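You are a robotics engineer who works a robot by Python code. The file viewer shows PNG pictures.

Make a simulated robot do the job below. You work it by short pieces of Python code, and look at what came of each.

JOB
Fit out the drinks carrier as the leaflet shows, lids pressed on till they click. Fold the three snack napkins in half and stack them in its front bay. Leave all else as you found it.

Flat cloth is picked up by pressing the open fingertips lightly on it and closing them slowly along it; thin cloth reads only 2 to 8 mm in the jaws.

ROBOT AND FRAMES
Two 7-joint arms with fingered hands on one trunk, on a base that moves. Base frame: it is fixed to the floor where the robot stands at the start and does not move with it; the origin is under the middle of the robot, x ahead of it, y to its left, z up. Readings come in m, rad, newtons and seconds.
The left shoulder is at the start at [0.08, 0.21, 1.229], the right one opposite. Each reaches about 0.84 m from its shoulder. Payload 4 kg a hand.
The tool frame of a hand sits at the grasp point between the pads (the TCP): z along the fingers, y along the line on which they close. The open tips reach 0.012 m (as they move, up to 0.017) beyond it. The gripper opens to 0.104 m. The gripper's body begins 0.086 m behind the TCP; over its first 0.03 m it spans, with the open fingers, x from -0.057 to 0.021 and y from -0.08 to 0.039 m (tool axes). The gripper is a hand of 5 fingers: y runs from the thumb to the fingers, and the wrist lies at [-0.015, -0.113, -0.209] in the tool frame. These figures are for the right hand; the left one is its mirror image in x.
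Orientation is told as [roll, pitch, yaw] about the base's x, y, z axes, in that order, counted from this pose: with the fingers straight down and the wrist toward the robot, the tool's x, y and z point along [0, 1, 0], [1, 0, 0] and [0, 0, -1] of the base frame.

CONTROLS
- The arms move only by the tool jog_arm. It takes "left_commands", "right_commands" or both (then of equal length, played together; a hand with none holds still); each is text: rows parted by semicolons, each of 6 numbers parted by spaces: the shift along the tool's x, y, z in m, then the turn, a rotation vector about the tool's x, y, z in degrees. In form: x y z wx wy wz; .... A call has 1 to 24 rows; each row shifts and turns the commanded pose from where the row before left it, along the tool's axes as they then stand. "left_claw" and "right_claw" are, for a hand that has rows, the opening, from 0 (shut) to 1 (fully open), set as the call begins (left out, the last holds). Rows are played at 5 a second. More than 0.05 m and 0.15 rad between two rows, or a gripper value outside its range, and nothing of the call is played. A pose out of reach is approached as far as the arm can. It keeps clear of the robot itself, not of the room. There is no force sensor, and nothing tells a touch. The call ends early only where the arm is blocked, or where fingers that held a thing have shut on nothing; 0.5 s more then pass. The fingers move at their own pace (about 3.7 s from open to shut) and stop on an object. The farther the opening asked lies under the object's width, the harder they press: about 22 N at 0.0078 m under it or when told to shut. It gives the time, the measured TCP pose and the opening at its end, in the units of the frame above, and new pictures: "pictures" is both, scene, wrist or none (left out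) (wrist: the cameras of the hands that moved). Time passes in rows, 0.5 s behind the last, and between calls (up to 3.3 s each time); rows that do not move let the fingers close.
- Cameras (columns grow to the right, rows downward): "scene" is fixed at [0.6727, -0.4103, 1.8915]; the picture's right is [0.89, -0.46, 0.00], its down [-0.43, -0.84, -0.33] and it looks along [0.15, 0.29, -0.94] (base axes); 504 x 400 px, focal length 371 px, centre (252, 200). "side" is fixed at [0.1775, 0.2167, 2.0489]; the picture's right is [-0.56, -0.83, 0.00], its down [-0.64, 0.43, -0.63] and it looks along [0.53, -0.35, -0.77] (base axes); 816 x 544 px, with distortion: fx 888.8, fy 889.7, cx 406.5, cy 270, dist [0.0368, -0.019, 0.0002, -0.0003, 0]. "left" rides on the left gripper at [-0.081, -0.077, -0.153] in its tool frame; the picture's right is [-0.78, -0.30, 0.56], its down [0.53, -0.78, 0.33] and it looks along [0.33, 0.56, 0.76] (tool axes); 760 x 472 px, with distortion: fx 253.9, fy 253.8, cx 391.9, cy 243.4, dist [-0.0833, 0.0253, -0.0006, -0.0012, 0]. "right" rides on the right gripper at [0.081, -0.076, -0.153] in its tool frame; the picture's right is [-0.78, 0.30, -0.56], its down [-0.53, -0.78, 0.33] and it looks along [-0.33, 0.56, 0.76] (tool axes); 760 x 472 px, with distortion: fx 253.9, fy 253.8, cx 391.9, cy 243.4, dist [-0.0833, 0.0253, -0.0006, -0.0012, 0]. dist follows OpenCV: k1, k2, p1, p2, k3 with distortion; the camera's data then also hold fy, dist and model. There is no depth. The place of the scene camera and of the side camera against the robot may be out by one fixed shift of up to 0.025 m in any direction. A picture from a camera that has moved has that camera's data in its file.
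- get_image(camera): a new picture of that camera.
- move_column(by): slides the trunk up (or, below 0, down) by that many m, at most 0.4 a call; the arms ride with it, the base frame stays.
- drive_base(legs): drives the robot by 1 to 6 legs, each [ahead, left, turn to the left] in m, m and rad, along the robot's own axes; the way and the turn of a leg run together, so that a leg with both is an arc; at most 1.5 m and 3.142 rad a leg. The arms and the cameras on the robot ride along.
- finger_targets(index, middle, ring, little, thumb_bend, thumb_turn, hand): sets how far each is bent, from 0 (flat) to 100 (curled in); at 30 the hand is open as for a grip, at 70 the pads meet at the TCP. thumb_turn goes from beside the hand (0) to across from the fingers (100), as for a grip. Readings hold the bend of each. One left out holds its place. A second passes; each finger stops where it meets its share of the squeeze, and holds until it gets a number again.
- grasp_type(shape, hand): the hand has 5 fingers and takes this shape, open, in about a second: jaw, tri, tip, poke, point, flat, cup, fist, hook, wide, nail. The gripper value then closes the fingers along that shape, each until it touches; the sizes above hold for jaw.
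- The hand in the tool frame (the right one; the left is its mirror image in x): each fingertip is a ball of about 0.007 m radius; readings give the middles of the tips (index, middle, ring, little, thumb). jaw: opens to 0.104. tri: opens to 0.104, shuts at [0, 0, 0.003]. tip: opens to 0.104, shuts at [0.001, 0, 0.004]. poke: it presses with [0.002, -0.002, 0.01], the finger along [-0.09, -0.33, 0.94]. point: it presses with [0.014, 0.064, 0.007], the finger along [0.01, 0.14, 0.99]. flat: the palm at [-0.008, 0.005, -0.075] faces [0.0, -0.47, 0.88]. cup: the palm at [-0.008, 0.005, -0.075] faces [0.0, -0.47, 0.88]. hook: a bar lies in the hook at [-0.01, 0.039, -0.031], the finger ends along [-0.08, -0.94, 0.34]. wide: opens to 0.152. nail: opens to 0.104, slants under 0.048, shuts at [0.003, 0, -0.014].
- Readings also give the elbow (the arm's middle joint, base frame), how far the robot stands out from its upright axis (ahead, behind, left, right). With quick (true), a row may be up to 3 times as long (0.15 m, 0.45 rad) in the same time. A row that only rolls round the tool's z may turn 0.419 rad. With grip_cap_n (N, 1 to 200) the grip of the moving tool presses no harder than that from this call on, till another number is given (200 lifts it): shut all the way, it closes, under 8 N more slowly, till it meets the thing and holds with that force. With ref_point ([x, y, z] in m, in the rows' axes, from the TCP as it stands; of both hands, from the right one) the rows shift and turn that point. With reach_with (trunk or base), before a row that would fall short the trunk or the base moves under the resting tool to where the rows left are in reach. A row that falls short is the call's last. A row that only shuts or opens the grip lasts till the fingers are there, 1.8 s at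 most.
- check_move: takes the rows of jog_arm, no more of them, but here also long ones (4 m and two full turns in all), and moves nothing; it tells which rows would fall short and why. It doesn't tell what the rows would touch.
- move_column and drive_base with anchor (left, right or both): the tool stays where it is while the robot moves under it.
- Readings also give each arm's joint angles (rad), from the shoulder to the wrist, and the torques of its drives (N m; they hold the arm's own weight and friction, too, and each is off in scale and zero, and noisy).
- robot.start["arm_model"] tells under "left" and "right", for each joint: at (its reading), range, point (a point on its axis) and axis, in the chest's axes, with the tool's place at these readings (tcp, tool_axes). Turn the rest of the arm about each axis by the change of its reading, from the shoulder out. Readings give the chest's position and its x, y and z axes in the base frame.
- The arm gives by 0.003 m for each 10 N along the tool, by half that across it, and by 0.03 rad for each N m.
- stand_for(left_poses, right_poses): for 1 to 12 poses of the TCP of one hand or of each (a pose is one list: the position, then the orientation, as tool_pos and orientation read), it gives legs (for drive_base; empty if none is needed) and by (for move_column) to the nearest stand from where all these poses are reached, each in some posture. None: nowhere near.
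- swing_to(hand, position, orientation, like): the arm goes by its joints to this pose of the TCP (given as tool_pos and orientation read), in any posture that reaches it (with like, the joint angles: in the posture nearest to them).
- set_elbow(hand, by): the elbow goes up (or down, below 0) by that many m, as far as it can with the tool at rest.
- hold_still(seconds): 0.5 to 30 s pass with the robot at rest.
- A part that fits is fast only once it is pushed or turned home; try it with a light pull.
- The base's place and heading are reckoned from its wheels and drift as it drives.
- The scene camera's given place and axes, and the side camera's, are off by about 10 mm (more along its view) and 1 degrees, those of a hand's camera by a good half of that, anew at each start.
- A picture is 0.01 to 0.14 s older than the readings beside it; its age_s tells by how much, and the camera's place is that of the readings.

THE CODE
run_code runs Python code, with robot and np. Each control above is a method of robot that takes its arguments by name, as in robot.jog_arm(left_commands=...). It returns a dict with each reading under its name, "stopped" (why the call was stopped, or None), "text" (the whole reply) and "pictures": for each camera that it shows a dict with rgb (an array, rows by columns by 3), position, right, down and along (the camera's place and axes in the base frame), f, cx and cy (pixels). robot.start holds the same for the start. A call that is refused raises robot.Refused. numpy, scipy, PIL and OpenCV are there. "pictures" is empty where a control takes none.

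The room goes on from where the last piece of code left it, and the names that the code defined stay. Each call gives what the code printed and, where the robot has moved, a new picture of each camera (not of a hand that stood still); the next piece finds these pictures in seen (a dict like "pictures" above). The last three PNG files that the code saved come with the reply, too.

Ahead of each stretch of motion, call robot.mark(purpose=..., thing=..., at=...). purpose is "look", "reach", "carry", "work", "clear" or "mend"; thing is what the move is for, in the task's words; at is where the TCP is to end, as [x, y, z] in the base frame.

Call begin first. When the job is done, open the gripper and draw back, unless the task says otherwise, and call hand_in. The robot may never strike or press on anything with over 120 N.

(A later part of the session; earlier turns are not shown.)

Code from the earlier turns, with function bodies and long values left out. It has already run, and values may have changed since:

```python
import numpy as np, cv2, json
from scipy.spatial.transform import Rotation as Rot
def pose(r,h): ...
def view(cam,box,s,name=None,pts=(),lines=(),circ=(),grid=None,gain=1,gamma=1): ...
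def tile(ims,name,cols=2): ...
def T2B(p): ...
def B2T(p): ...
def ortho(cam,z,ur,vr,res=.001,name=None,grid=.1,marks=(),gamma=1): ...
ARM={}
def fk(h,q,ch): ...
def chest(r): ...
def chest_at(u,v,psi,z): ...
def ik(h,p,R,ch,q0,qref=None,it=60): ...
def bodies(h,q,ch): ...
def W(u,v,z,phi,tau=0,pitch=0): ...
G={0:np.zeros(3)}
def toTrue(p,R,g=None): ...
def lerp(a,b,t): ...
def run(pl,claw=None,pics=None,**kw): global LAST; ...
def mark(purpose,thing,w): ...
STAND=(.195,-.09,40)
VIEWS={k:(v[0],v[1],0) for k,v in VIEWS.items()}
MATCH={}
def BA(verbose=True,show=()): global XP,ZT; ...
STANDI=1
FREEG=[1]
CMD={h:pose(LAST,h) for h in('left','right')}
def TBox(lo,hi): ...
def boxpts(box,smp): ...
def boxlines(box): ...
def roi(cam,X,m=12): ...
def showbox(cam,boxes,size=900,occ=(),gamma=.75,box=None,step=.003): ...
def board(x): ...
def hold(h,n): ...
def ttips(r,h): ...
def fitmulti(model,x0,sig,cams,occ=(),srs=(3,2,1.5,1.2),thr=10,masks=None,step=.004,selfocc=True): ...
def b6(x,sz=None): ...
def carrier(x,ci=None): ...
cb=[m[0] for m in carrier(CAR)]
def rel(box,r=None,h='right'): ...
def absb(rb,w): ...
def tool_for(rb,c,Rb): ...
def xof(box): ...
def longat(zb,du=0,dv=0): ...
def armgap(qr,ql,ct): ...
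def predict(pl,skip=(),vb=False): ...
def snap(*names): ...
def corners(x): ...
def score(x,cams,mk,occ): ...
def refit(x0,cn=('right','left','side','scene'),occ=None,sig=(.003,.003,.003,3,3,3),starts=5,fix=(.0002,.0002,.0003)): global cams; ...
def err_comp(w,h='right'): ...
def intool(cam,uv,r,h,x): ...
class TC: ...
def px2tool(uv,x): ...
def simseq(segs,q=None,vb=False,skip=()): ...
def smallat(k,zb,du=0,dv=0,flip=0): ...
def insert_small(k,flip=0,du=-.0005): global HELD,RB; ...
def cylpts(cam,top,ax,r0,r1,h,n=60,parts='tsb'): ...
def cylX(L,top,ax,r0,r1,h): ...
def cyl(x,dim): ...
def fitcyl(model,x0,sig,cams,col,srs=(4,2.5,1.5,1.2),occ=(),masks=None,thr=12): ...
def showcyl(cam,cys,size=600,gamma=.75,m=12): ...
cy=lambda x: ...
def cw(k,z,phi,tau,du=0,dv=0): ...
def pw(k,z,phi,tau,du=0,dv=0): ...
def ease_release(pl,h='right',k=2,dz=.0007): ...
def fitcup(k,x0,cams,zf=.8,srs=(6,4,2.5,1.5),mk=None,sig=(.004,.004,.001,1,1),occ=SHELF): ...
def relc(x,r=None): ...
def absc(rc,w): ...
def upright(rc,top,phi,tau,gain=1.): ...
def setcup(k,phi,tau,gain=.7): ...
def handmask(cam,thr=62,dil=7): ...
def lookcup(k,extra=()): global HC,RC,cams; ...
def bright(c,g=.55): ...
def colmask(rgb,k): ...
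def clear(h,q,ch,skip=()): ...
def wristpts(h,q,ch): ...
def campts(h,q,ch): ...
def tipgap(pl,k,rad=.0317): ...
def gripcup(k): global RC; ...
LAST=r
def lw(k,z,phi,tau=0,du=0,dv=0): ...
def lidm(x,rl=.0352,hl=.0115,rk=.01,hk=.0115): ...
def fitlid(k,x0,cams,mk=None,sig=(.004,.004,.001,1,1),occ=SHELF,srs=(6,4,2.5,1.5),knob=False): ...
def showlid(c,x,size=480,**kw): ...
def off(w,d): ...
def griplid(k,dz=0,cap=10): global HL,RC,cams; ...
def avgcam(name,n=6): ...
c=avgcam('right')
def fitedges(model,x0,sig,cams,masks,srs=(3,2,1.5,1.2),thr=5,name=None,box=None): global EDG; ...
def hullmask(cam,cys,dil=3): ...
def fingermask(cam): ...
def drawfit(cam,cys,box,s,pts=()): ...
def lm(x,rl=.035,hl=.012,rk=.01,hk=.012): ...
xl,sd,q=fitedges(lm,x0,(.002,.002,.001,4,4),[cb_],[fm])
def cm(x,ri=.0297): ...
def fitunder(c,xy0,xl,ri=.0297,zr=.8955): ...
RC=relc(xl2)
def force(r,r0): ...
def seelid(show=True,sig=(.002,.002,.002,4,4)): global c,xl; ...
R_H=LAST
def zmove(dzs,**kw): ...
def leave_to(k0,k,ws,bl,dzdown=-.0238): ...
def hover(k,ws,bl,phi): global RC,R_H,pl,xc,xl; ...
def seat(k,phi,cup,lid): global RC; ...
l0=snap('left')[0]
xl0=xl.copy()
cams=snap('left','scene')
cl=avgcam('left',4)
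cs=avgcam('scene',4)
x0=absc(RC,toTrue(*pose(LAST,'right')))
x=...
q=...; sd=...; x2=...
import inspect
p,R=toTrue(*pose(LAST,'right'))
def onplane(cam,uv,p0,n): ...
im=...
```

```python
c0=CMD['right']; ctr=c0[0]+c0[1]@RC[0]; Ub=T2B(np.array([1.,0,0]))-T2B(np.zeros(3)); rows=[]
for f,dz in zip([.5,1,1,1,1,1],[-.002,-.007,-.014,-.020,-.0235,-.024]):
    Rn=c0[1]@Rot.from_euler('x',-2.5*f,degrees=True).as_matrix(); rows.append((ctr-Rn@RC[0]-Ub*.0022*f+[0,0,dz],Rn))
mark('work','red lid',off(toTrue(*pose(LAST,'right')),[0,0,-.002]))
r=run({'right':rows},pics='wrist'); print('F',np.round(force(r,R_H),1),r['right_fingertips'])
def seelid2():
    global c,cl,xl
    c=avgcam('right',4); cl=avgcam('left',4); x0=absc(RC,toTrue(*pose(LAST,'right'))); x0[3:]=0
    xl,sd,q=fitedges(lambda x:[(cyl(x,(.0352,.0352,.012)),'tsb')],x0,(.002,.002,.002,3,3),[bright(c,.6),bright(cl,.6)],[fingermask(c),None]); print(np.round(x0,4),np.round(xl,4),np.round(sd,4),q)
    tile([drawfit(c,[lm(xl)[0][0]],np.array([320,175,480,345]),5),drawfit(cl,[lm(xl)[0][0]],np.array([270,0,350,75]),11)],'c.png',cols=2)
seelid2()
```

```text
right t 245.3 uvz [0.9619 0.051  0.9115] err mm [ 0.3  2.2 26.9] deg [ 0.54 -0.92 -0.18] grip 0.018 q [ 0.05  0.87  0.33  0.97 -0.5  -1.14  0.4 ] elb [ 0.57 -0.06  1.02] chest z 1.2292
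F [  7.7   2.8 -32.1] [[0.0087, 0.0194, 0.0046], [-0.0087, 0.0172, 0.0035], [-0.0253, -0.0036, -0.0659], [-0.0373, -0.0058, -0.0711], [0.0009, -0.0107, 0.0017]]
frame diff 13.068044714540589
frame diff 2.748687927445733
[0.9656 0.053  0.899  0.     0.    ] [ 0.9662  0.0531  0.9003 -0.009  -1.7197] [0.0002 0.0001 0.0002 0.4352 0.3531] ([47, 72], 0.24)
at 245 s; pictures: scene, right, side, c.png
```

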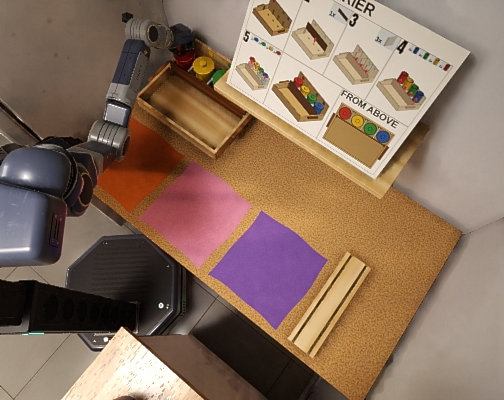

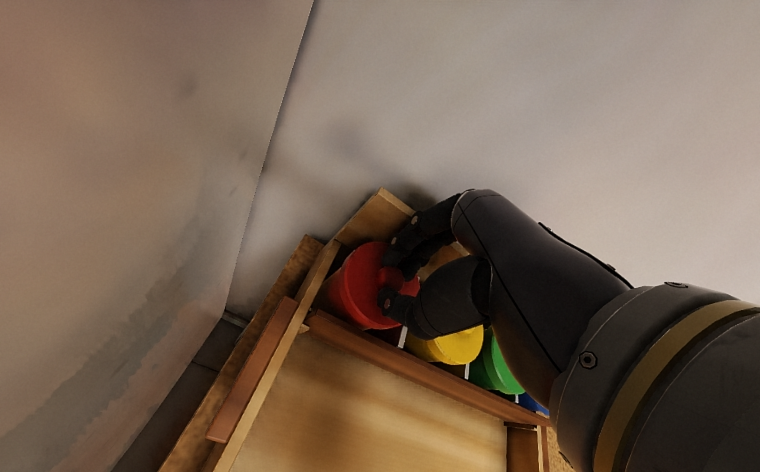

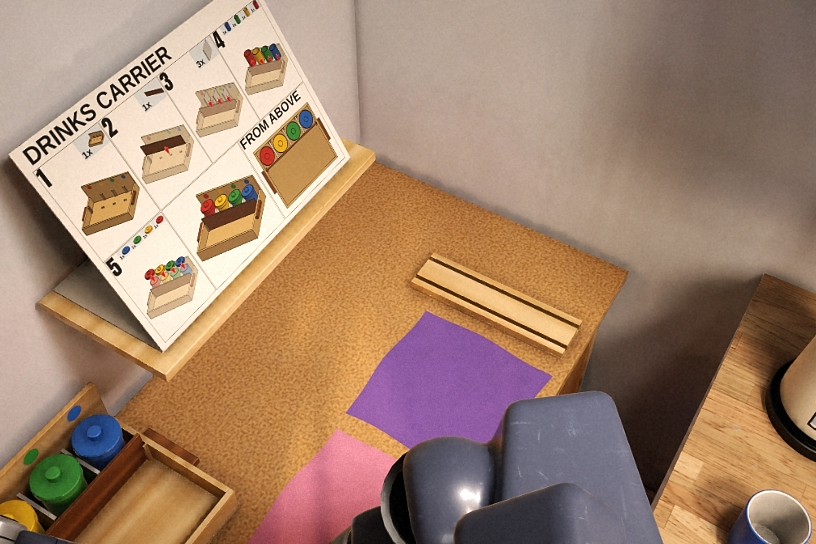

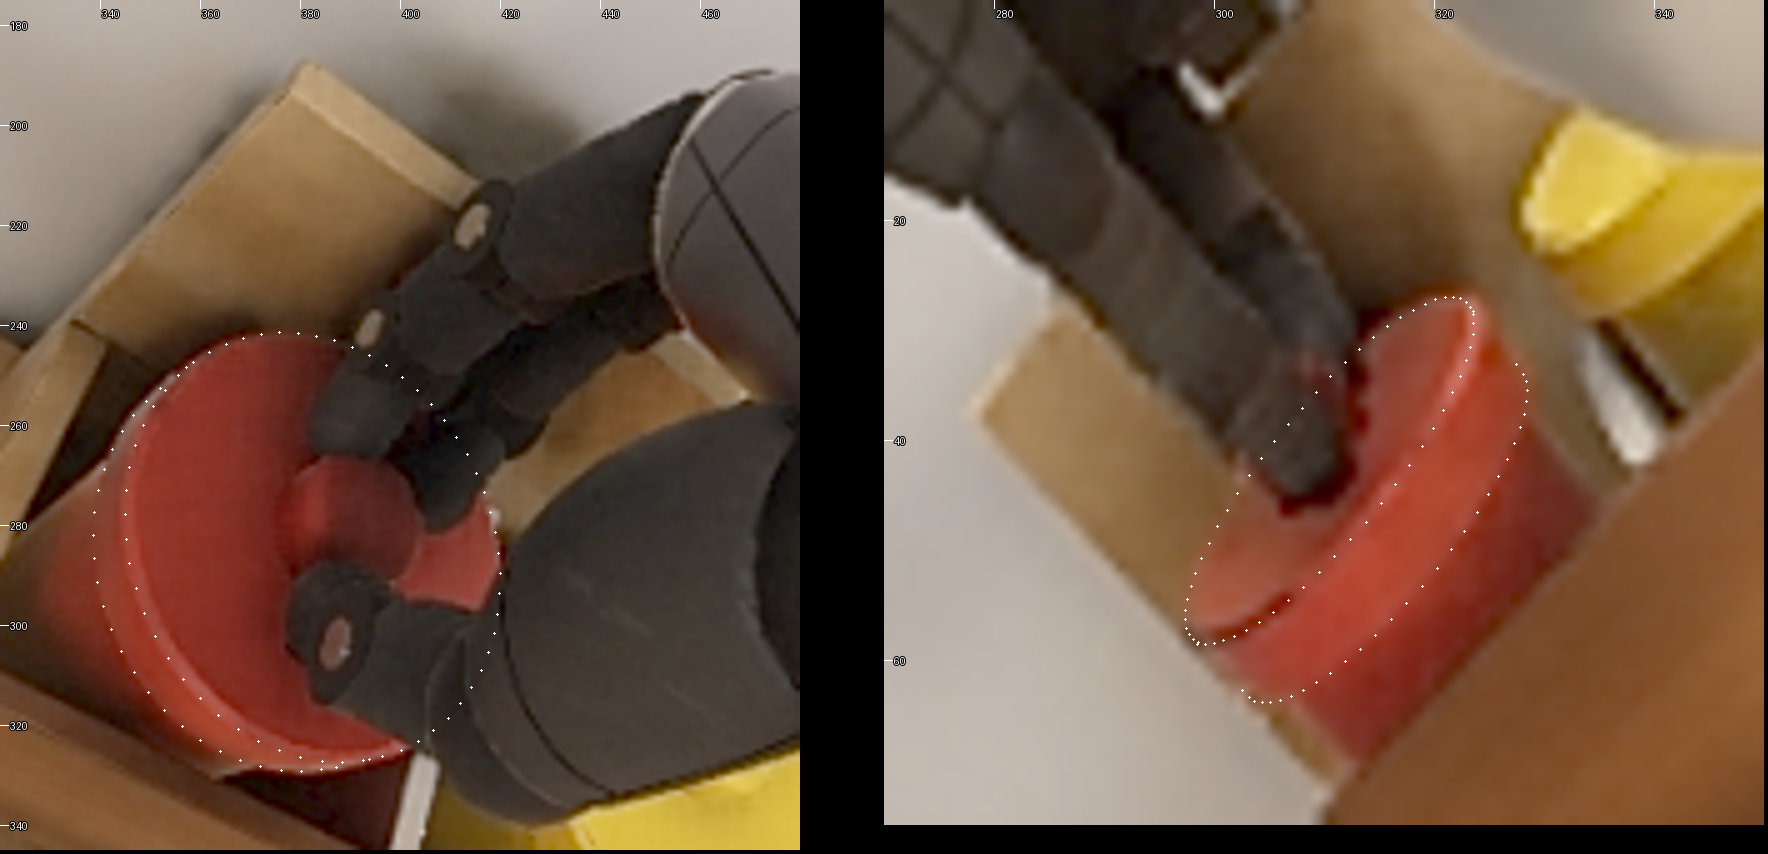

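```python
r=zmove([.012,.025,.035,.042,.046,.047],pics='wrist'); print('F',np.round(force(r,R_H),1),r['right_fingertips']); seelid2()
```

```text
right t 246.8 uvz [0.9621 0.0494 0.9342] err mm [0.5 0.6 2.6] deg [-0.26  0.05 -0.11] grip 0.0154 q [ 0.05  0.9   0.33  1.03 -0.5  -1.23  0.37] elb [ 0.57 -0.06  1.03] chest z 1.2288
F [ 0.6 -0.4  0.4] [[0.0088, 0.017, 0.004], [-0.0084, 0.016, 0.0035], [-0.0253, -0.0036, -0.0659], [-0.0373, -0.0058, -0.0711], [-0.0004, -0.0111, 0.003]]
frame diff 1.3333807240559026
frame diff 3.1135044974724946
[0.9655 0.0512 0.9217 0.     0.    ] [ 0.9657  0.0516  0.9226 -0.4092 -2.4295] [0.0002 0.0001 0.0002 0.4092 0.3293] ([45, 71], 0.23)
at 247 s; pictures: scene, right, left, side, c.png
```

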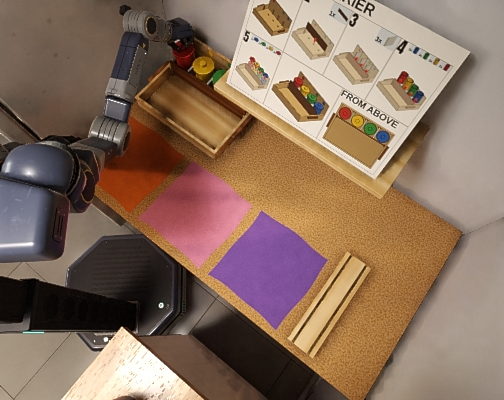

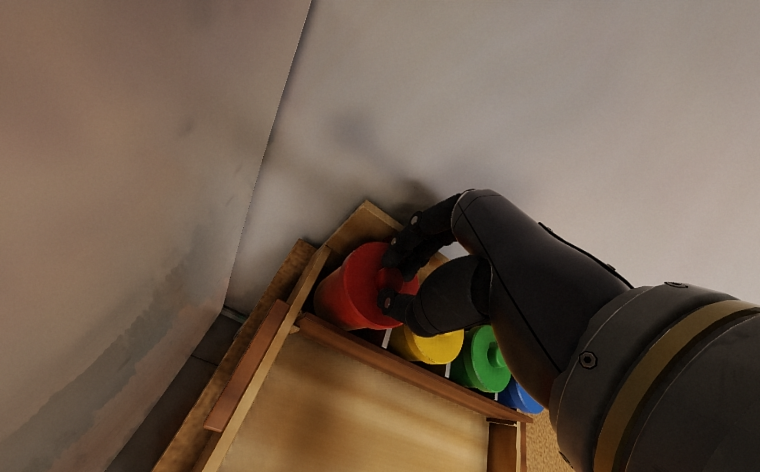

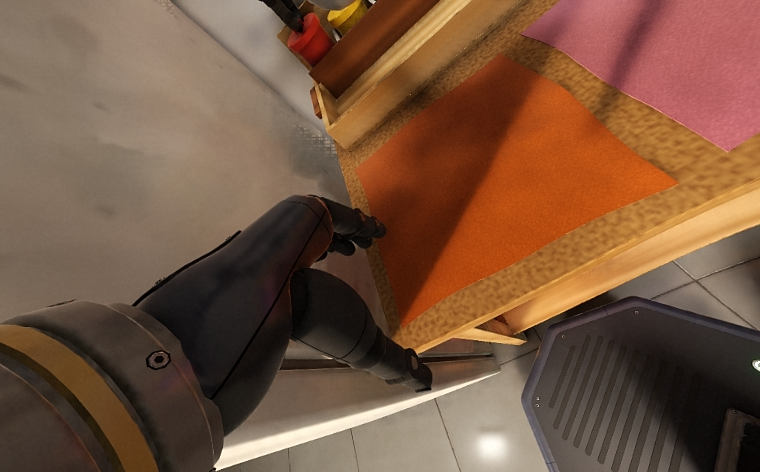

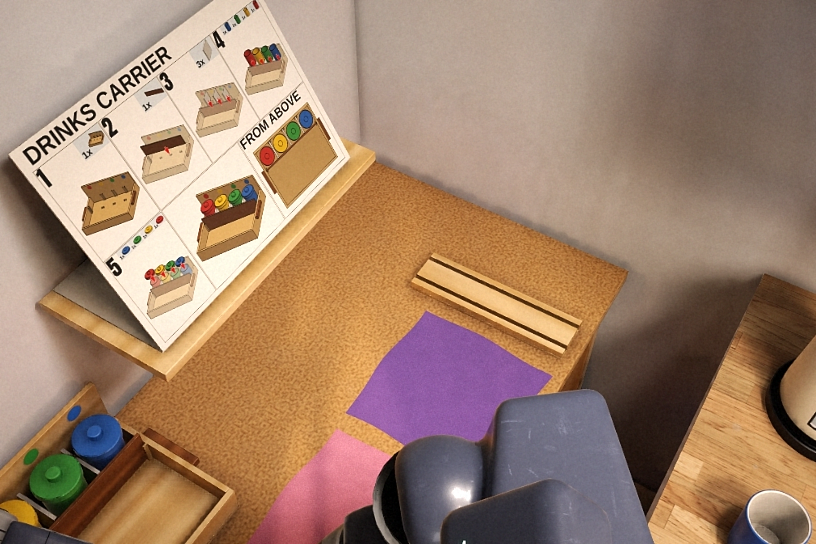

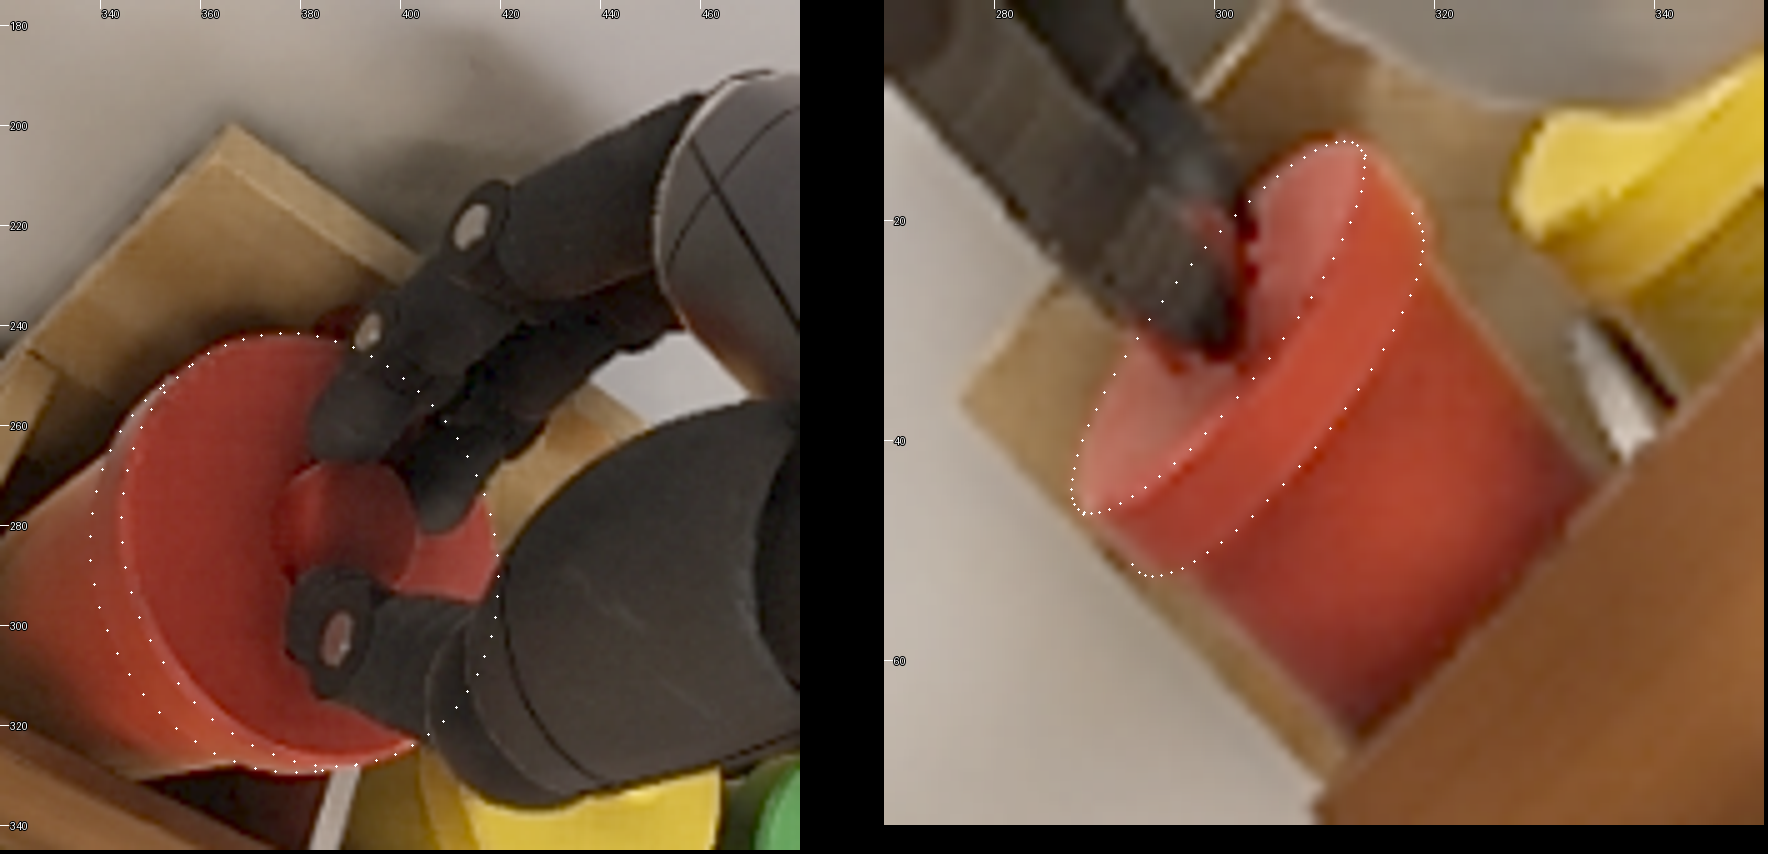

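```python
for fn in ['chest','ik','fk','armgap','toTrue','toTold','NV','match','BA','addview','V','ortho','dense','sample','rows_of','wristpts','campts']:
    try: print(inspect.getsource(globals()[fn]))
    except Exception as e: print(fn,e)
print('STAND',STAND,STANDI,G,FREEG if 'FREEG' in globals() else None)
print({k:np.round(B2T(np.array(v)),4).tolist() for k,v in XP.items() if not k.startswith('m')} if len(XP)<200 else [k for k in XP][:150])
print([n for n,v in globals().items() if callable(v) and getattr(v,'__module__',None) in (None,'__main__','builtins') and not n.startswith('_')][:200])
```

```text
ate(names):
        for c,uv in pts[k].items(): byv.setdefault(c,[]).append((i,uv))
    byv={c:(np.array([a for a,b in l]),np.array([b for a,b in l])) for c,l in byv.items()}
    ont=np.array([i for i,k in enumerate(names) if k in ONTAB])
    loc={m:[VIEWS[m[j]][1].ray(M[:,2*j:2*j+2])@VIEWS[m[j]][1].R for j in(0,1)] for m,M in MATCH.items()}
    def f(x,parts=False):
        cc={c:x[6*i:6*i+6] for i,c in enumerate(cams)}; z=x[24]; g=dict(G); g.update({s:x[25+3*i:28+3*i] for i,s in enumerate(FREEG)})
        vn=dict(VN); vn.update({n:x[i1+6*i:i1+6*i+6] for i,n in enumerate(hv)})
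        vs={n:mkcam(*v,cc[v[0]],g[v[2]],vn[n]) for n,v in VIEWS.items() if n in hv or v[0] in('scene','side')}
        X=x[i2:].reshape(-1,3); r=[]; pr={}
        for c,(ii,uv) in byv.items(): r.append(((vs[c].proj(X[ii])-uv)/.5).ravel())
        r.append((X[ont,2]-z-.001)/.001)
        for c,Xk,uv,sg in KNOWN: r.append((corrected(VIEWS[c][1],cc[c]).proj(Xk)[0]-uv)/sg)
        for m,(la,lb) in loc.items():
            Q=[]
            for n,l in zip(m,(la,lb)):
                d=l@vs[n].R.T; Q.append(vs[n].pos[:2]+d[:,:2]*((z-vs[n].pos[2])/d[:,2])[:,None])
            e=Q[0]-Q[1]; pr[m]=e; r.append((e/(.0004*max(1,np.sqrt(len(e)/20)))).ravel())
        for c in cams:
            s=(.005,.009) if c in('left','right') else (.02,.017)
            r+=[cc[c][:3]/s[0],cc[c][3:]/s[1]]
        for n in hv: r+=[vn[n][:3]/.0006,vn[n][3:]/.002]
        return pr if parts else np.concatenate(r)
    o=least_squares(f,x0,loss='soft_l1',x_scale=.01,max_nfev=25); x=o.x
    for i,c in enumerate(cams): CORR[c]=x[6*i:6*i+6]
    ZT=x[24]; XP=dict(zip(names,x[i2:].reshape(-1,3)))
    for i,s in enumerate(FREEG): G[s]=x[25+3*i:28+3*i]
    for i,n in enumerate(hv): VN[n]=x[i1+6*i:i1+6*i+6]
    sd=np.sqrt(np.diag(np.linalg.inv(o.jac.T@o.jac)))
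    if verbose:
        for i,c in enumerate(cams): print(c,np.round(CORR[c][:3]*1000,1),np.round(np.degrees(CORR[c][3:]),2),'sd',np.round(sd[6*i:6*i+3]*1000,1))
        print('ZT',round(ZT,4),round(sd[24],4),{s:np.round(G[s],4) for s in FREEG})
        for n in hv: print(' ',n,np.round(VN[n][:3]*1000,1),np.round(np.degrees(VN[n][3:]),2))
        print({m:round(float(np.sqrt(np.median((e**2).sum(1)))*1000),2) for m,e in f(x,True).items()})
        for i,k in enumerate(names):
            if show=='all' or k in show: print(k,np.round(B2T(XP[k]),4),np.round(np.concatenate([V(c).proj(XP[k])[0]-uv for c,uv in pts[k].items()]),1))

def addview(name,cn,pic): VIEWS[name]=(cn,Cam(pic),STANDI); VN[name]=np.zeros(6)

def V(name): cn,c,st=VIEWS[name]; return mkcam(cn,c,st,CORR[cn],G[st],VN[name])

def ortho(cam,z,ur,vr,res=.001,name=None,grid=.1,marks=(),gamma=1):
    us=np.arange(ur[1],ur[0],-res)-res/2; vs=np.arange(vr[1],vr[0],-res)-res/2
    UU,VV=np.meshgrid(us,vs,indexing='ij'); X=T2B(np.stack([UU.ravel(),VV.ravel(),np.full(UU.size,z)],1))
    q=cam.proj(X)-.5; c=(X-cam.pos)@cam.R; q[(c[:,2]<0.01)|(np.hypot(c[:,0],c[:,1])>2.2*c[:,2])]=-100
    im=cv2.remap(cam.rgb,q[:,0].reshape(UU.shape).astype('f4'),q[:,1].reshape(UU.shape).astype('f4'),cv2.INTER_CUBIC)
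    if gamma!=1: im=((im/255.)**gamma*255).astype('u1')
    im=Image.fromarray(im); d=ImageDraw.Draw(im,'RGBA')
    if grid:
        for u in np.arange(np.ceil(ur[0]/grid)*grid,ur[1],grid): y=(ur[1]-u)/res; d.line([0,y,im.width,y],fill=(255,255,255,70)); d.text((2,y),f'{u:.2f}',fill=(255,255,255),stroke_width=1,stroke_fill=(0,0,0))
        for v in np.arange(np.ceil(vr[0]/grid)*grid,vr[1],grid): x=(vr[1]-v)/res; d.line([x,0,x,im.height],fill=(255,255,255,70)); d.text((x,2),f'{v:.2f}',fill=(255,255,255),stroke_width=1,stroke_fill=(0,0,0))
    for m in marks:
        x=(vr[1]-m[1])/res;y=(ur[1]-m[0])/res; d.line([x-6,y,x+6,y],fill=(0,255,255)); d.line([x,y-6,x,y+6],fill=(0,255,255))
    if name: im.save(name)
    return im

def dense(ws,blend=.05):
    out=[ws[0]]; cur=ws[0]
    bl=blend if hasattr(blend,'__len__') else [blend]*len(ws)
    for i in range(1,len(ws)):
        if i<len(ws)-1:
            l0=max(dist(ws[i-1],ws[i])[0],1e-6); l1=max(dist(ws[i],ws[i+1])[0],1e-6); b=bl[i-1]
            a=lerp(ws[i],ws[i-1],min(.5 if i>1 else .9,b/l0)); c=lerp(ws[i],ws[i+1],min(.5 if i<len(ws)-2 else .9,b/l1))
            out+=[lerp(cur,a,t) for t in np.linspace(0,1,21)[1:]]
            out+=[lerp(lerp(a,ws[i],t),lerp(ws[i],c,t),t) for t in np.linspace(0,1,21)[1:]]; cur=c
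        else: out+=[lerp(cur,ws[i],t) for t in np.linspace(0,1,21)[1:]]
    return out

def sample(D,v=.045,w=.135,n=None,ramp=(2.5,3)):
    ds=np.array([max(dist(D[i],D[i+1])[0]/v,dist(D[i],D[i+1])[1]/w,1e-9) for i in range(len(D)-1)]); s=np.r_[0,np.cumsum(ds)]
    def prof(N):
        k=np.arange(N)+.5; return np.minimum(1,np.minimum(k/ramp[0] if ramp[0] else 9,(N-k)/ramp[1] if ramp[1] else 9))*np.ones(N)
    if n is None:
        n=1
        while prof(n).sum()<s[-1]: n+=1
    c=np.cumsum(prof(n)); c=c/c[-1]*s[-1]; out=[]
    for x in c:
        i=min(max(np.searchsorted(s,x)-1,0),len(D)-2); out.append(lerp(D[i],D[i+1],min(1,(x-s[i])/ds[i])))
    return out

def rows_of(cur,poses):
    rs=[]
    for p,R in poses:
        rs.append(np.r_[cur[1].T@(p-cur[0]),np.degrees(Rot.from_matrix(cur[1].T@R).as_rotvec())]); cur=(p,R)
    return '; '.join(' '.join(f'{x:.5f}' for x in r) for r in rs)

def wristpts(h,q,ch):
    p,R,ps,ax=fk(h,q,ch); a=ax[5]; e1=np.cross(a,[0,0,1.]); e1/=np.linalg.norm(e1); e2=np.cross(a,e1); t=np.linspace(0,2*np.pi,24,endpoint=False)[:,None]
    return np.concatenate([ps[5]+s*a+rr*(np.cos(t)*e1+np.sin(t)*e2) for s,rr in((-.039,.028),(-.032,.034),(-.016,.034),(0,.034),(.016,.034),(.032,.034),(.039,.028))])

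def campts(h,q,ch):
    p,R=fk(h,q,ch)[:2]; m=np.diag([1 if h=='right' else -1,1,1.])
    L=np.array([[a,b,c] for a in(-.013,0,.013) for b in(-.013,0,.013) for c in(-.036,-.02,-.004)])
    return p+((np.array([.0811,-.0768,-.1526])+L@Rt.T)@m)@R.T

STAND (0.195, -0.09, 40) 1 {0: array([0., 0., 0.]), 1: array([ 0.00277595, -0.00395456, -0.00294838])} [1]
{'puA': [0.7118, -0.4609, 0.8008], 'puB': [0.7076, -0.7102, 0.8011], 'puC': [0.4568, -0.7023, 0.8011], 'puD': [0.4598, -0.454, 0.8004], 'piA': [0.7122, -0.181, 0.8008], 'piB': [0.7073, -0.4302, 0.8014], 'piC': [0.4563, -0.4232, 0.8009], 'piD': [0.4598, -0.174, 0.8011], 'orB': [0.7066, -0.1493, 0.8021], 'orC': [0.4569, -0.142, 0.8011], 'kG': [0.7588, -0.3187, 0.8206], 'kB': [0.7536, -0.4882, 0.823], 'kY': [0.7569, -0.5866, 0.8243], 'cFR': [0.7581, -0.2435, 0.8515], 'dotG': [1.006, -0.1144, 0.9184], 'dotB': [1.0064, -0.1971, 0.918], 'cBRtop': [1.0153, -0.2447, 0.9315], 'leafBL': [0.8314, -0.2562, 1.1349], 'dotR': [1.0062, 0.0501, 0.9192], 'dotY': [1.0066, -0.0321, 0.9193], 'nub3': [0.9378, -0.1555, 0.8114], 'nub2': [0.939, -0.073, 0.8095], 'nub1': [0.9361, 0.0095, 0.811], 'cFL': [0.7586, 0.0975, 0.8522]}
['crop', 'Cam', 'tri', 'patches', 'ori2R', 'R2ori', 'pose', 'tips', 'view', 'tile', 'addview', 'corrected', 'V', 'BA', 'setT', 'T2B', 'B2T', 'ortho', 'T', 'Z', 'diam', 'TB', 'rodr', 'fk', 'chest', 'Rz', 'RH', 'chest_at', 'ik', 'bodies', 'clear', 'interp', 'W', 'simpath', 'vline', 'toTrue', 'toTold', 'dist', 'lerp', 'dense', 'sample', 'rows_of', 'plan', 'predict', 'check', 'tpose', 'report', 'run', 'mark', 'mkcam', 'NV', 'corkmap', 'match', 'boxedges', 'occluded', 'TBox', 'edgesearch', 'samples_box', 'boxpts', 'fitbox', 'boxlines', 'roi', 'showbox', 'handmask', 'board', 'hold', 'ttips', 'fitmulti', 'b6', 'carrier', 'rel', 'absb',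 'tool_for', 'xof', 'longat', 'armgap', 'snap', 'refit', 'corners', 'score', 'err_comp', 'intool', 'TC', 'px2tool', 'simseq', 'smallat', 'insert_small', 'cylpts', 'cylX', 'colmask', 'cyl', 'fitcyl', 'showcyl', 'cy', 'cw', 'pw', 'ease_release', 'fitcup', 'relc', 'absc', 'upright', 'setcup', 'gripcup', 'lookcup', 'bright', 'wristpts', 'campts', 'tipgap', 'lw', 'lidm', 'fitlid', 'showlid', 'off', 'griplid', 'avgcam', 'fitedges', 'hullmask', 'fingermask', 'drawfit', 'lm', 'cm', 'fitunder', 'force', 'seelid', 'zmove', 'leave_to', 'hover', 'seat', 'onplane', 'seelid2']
at 247 s; pictures: none, as the robot has not moved
```

```python
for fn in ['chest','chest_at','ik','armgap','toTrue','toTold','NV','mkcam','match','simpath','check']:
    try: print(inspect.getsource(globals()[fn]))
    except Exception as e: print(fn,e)
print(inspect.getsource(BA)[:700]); print(list(VIEWS),list(MATCH))
cs=avgcam('scene',4); cl=avgcam('left',3)
tile([ortho(cs,.801,(.4,.98),(-.78,.18),res=.001),ortho(cl,.801,(.4,.98),(-.5,.18),res=.001)],'c.png',cols=2)
```

```text
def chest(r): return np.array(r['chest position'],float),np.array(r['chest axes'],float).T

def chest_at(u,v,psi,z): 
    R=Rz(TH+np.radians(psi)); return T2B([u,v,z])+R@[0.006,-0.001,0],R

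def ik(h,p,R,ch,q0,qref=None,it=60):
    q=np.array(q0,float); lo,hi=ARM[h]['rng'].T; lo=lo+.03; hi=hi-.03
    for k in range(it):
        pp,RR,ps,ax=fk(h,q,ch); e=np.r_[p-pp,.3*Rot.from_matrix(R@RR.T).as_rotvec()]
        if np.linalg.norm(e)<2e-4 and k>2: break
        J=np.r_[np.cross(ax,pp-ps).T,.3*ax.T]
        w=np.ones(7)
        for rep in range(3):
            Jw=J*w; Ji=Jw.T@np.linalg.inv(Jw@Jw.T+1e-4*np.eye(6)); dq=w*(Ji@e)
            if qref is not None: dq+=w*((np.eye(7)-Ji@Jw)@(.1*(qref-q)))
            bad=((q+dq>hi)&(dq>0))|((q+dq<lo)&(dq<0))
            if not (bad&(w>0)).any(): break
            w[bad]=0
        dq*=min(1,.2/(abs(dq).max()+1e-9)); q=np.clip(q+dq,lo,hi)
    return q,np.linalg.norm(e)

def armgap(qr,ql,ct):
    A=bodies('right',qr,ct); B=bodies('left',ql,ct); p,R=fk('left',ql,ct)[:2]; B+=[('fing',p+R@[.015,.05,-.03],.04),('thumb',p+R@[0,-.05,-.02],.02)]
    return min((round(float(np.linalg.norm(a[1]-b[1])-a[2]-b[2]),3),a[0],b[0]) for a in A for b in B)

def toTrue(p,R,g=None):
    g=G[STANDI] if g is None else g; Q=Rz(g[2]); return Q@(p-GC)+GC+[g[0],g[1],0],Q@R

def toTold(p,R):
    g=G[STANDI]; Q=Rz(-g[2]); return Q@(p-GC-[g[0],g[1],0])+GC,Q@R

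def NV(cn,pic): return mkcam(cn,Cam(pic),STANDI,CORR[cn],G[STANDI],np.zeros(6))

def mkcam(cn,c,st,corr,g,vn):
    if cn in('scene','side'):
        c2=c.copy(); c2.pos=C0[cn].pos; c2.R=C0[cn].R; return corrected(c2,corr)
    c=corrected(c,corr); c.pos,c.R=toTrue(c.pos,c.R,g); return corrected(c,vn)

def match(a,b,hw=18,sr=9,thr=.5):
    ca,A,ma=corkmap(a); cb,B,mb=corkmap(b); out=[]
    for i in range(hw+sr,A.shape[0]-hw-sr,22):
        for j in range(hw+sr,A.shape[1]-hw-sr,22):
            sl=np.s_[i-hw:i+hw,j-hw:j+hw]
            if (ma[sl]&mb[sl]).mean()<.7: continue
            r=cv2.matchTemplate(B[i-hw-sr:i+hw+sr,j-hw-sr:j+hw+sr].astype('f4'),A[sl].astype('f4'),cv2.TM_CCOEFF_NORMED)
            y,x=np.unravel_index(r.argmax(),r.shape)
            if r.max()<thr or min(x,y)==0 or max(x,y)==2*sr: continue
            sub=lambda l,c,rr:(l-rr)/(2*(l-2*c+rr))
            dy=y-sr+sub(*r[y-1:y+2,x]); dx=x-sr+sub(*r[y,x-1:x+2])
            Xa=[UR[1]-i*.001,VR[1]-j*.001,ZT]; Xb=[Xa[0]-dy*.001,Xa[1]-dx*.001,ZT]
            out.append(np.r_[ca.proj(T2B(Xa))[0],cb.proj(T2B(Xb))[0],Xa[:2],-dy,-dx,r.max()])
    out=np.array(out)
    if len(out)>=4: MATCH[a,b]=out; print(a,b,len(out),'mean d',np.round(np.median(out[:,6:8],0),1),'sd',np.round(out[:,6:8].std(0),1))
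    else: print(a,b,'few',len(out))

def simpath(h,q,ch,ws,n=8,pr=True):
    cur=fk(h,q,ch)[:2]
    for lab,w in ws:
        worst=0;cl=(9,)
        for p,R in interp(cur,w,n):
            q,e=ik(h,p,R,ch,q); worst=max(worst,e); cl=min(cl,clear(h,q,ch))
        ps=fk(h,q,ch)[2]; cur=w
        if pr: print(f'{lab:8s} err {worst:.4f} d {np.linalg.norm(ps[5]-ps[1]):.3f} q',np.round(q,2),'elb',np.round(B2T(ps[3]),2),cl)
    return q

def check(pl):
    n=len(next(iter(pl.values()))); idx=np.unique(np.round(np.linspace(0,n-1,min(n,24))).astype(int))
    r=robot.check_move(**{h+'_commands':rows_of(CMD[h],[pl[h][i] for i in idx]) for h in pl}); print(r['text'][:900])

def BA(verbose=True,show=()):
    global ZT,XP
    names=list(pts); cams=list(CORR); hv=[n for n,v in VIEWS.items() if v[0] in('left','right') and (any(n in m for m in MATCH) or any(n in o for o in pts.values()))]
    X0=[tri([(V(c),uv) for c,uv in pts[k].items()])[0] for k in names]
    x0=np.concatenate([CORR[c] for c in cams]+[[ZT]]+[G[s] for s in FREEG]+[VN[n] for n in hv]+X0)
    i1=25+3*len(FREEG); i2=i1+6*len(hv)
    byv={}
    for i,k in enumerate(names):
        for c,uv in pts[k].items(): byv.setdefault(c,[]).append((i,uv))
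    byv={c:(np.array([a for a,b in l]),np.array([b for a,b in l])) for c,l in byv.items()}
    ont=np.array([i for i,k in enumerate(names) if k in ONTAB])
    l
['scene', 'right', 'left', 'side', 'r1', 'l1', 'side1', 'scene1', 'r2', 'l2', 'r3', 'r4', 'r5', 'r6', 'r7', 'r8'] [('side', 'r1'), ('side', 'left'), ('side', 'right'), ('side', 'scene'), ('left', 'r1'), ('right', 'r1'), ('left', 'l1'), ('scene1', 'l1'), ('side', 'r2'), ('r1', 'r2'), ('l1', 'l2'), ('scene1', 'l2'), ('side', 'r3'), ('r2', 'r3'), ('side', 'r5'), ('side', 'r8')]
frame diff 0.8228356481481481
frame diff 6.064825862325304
at 247 s; pictures: c.png
```

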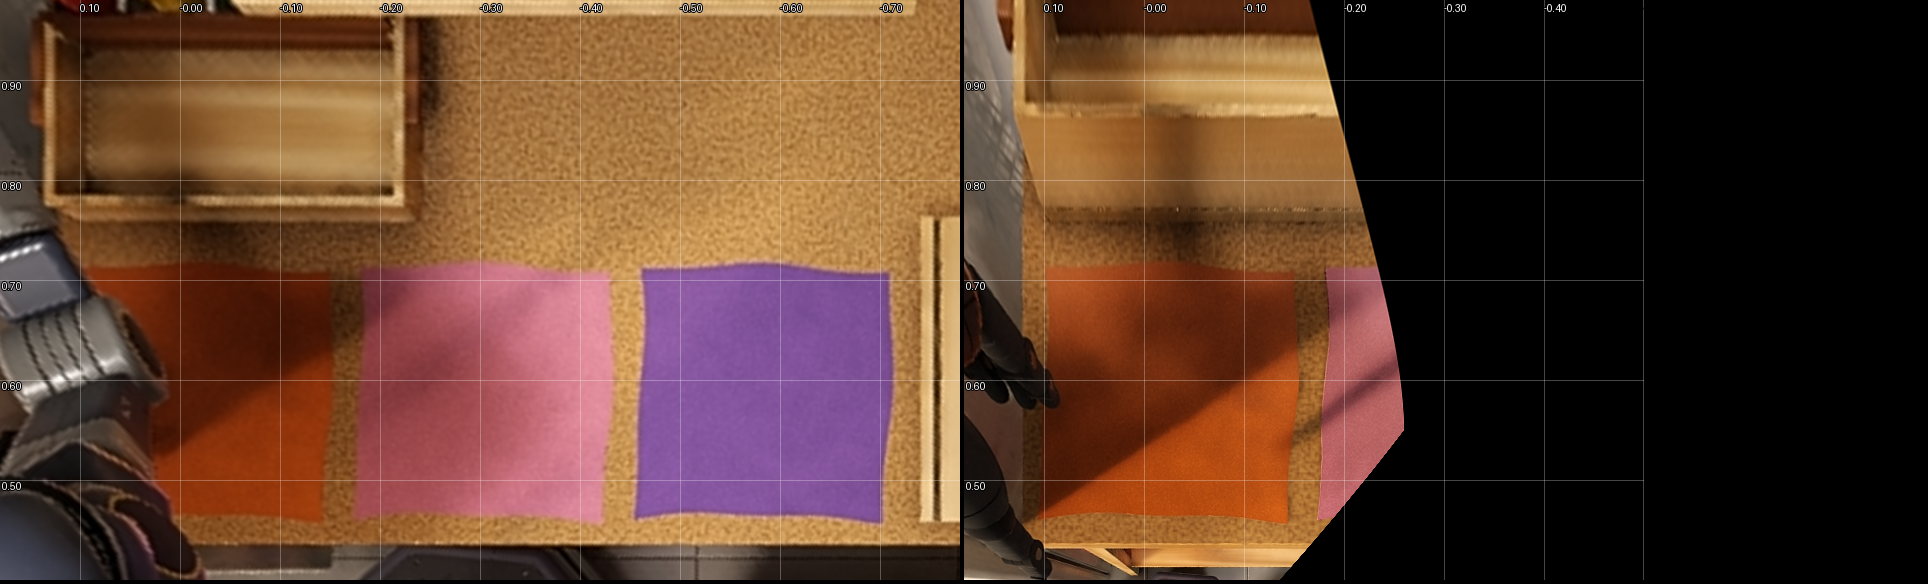

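```python
def HW(h,u,v,z,tau=9,pitch=0,phi=0): return W(u,v,z,phi if h=='right' else -phi,tau if h=='right' else -tau,pitch)
NAP={'pink':dict(left=(.5855,-.203),right=(.583,-.405)),'orange':dict(left=(.5855,.078),right=(.583,-.124)),'purple':dict(left=(.5855,-.483),right=(.583,-.685))}
VB=dict(left=.028,right=-.174)
def seq(n,h):
    u,v=NAP[n][h]; vb=VB[h]
    return [('above',[HW(h,u,v,.86,9,3)]),('pinch',[HW(h,u,v,.812,9,3)]),('lift',[HW(h,u,v,.945,9,12)]),('over',[HW(h,.69,vb,.945,9,15)]),('wall',[HW(h,.79,vb,.90,9,18)]),('lay',[HW(h,.885,vb,.828,9,20)]),('up',[HW(h,.83,vb,.89,9,18)]),('out',[HW(h,.70,vb,.90,9,10)])]
def gap2(qr,ql,ct):
    A=bodies('right',qr,ct); B=bodies('left',ql,ct)
    return min((round(float(np.linalg.norm(a[1]-b[1])-a[2]-b[2]),3),a[0],b[0]) for a in A for b in B)
def sim2(Q,ct,order=('pink','orange','purple'),vb=False,n=5):
    Q=dict(Q); cur={h:fk(h,Q[h],ct)[:2] for h in Q}; S={h:dict(err=0,d=0,dmin=9,cl=(9,),lim=(9,)) for h in Q}; gp=(9,)
    for nm in order:
        for i in range(8):
            for t in np.linspace(0,1,n+1)[1:]:
                for h in Q:
                    lab,ws=seq(nm,h)[i]; Q[h],e=ik(h,*lerp(cur[h],ws[0],t),ct,Q[h]); ps=fk(h,Q[h],ct)[2]; s=S[h]; d=np.linalg.norm(ps[5]-ps[1])
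                    s['err']=max(s['err'],round(e,4)); s['d']=max(s['d'],round(d,3)); s['dmin']=min(s['dmin'],round(d,3)); s['cl']=min(s['cl'],clear(h,Q[h],ct)+(nm,lab))
                    m=np.minimum(Q[h]-ARM[h]['rng'][:,0],ARM[h]['rng'][:,1]-Q[h]); s['lim']=min(s['lim'],(round(float(m.min()),2),int(m.argmin())+1,nm,lab))
                gp=min(gp,gap2(Q['right'],Q['left'],ct)+(nm,lab))
            for h in Q:
                cur[h]=seq(nm,h)[i][1][0]
                if vb: print(nm,lab,h,np.round(Q[h],2),'elb',np.round(B2T(fk(h,Q[h],ct)[2][3]),2),clear(h,Q[h],ct))
    for h in Q: print('  ',h,{k:(float(v) if not isinstance(v,tuple) else v) for k,v in S[h].items()})
    print('   gap',gp)
ct0=toTrue(*chest(LAST)); print('chest',B2T(ct0[0]))
qr=simseq([('out',[W(.95,.05,.945,0,0,3),W(.74,.02,.93,25,9,3)],[.01])]); ql=np.array(LAST['left_joint angles'])
for hd in (-10,-17,-24):
    for z in (1.229,1.27):
        print(hd,z); sim2({'right':qr,'left':ql},chest_at(.188,-.10,hd,z))
```

```text
chest [ 0.2052521  -0.09038799  1.2288    ]
out 8 err 0.0 d 0.296 q [-0.14  0.25  0.41  1.98  0.04 -1.51  0.03] max6 1.51 elb [ 0.43 -0.15  0.93] (0.032, 'cam', 'cab', 0) (0.061, 'upper', 'cam', 3)
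-10 1.229
   right {'err': 0.0001, 'd': 0.545, 'dmin': 0.254, 'cl': (-0.011, 'elbow', 'counter', 'orange', 'pinch'), 'lim': (0.27, 6, 'purple', 'lift')}
   left {'err': 0.0001, 'd': 0.593, 'dmin': 0.168, 'cl': (0.019, 'palm', 'carrier', 'orange', 'lay'), 'lim': (0.12, 4, 'orange', 'lift')}
   gap (-0.035, 'elbow', 'wrist', 'purple', 'lift')
-10 1.27
   right {'err': 0.0001, 'd': 0.565, 'dmin': 0.274, 'cl': (0.014, 'elbow', 'counter', 'orange', 'lift'), 'lim': (0.35, 6, 'purple', 'lift')}
   left {'err': 0.0101, 'd': 0.598, 'dmin': 0.197, 'cl': (0.019, 'palm', 'carrier', 'orange', 'lay'), 'lim': (0.04, 4, 'purple', 'lift')}
   gap (-0.039, 'elbow', 'wrist', 'purple', 'lift')
-17 1.229
   right {'err': 0.0001, 'd': 0.57, 'dmin': 0.276, 'cl': (-0.003, 'elbow', 'counter', 'orange', 'pinch'), 'lim': (0.34, 6, 'purple', 'lift')}
   left {'err': 0.0001, 'd': 0.573, 'dmin': 0.155, 'cl': (0.019, 'palm', 'carrier', 'orange', 'lay'), 'lim': (0.08, 4, 'orange', 'lift')}
   gap (-0.012, 'elbow', 'wrist', 'purple', 'lift')
-17 1.27
   right {'err': 0.0002, 'd': 0.589, 'dmin': 0.295, 'cl': (0.018, 'elbow', 'counter', 'orange', 'lift'), 'lim': (0.24, 4, 'orange', 'lay')}
   left {'err': 0.0001, 'd': 0.59, 'dmin': 0.186, 'cl': (0.019, 'palm', 'carrier', 'orange', 'lay'), 'lim': (0.19, 4, 'orange', 'lift')}
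   gap (-0.023, 'elbow', 'wrist', 'purple', 'lift')
-24 1.229
   right {'err': 0.0, 'd': 0.595, 'dmin': 0.299, 'cl': (-0.008, 'elbow', 'counter', 'pink', 'above'), 'lim': (0.13, 4, 'orange', 'lay')}
   left {'err': 0.0001, 'd': 0.552, 'dmin': 0.149, 'cl': (0.019, 'palm', 'carrier', 'orange', 'lay'), 'lim': (0.06, 4, 'orange', 'lift')}
   gap (0.001, 'elbow', 'wrist', 'purple', 'lift')
-24 1.27
   right {'err': 0.0226, 'd': 0.598, 'dmin': 0.305, 'cl': (0.019, 'elbow', 'counter', 'pink', 'above'), 'lim': (0.05, 4, 'orange', 'up')}
   left {'err': 0.0001, 'd': 0.57, 'dmin': 0.181, 'cl': (0.019, 'fore', 'cab', 'orange', 'above'), 'lim': (0.17, 4, 'orange', 'lift')}
   gap (0.002, 'elbow', 'wrist', 'purple', 'lift')
at 247 s; pictures: none, as the robot has not moved
```

```python
def seq(n,h):
    u,v=NAP[n][h]; vb=VB[h]; dv=(vb-v)
    return [('above',[HW(h,u,v,.85,9,3)]),('pinch',[HW(h,u,v,.812,9,3)]),('lift',[HW(h,u+.05,v+.08*dv,.945,9,5)]),('over',[HW(h,.70,vb,.945,9,12)]),('wall',[HW(h,.79,vb,.90,9,18)]),('lay',[HW(h,.885,vb,.828,9,20)]),('up',[HW(h,.83,vb,.89,9,18)]),('out',[HW(h,.70,vb,.90,9,6)])]
def swivel(h,q,ct,dz):
    p,R,ps,ax=fk(h,q,ct); z1=ps[3][2]+dz
    for i in range(200):
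        pp,RR,ps,ax=fk(h,q,ct)
        if abs(ps[3][2]-z1)<.003: break
        J=np.r_[np.cross(ax,pp-ps).T,.3*ax.T]; nv=np.linalg.svd(J)[2][-1]; s=1 if h=='right' else -1
        nv*=np.sign(nv[2])*s*np.sign(dz); q,e=ik(h,p,R,ct,q+.03*nv)
    return q
def start(ct,dzr,dzl):
    Q={'right':qr,'left':ql}
    for h in Q:
        cur=fk(h,Q[h],ct)[:2]
        for t in np.linspace(0,1,6)[1:]: Q[h],e=ik(h,*lerp(cur,seq('pink',h)[0][1][0],t),ct,Q[h])
    if dzr: Q['right']=swivel('right',Q['right'],ct,dzr)
    if dzl: Q['left']=swivel('left',Q['left'],ct,dzl)
    print('  start',{h:(np.round(Q[h],2).tolist(),np.round(B2T(fk(h,Q[h],ct)[2][3]),2).tolist()) for h in Q}); return Q
for hd,z,dr in ((-15,1.229,.05),(-15,1.229,.1),(-15,1.25,.06),(-19,1.229,.05),(-19,1.229,.1)):
    print(hd,z,dr); ct=chest_at(.188,-.10,hd,z); sim2(start(ct,dr,0),ct)
```

```text
-15 1.229 0.05
  start {'right': ([-1.04, 0.56, 1.66, 1.85, 0.09, -1.48, -0.93], [0.31, -0.2, 0.98]), 'left': ([-0.51, 0.07, -0.28, 1.85, -0.51, -1.43, 1.06], [0.33, 0.08, 0.93])}
   right {'err': 0.0001, 'd': 0.563, 'dmin': 0.318, 'cl': (0.019, 'palm', 'carrier', 'orange', 'lay'), 'lim': (0.03, 1, 'orange', 'pinch')}
   left {'err': 0.0001, 'd': 0.579, 'dmin': 0.207, 'cl': (0.019, 'palm', 'carrier', 'orange', 'lay'), 'lim': (0.26, 4, 'orange', 'lift')}
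   gap (-0.069, 'elbow', 'wrist', 'purple', 'above')
-15 1.229 0.1
  start {'right': ([-0.97, 0.82, 1.81, 1.85, -0.09, -1.48, -1.2], [0.37, -0.16, 1.03]), 'left': ([-0.51, 0.07, -0.28, 1.85, -0.51, -1.43, 1.06], [0.33, 0.08, 0.93])}
   right {'err': 0.0001, 'd': 0.563, 'dmin': 0.318, 'cl': (0.019, 'palm', 'carrier', 'orange', 'lay'), 'lim': (0.05, 1, 'orange', 'above')}
   left {'err': 0.0001, 'd': 0.579, 'dmin': 0.207, 'cl': (0.019, 'palm', 'carrier', 'orange', 'lay'), 'lim': (0.26, 4, 'orange', 'lift')}
   gap (-0.079, 'elbow', 'wrist', 'purple', 'lift')
-15 1.25 0.06
  start {'right': ([-1.05, 0.62, 1.76, 1.8, 0.07, -1.43, -1.04], [0.33, -0.18, 1.01]), 'left': ([-0.5, 0.04, -0.29, 1.8, -0.52, -1.36, 1.09], [0.32, 0.09, 0.95])}
   right {'err': 0.0002, 'd': 0.573, 'dmin': 0.325, 'cl': (0.019, 'palm', 'carrier', 'orange', 'lay'), 'lim': (0.06, 1, 'orange', 'above')}
   left {'err': 0.0002, 'd': 0.587, 'dmin': 0.217, 'cl': (0.019, 'palm', 'carrier', 'orange', 'lay'), 'lim': (0.26, 4, 'purple', 'pinch')}
   gap (-0.075, 'elbow', 'wrist', 'purple', 'lift')
-19 1.229 0.05
  start {'right': ([-1.06, 0.57, 1.59, 1.8, 0.07, -1.45, -0.9], [0.3, -0.2, 0.98]), 'left': ([-0.47, 0.01, -0.26, 1.9, -0.53, -1.43, 1.07], [0.33, 0.09, 0.93])}
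   right {'err': 0.0001, 'd': 0.577, 'dmin': 0.332, 'cl': (0.019, 'palm', 'carrier', 'orange', 'lay'), 'lim': (0.03, 1, 'orange', 'pinch')}
   left {'err': 0.0002, 'd': 0.567, 'dmin': 0.198, 'cl': (0.019, 'palm', 'carrier', 'orange', 'lay'), 'lim': (0.23, 4, 'orange', 'lift')}
   gap (-0.058, 'elbow', 'wrist', 'purple', 'above')
-19 1.229 0.1
  start {'right': ([-1.02, 0.83, 1.77, 1.8, -0.11, -1.45, -1.16], [0.36, -0.17, 1.03]), 'left': ([-0.47, 0.01, -0.26, 1.9, -0.53, -1.43, 1.07], [0.33, 0.09, 0.93])}
   right {'err': 0.0002, 'd': 0.577, 'dmin': 0.332, 'cl': (0.019, 'palm', 'carrier', 'orange', 'lay'), 'lim': (0.03, 1, 'orange', 'above')}
   left {'err': 0.0002, 'd': 0.567, 'dmin': 0.198, 'cl': (0.019, 'palm', 'carrier', 'orange', 'lay'), 'lim': (0.23, 4, 'orange', 'lift')}
   gap (-0.07, 'elbow', 'wrist', 'purple', 'lift')
at 247 s; pictures: none, as the robot has not moved
```

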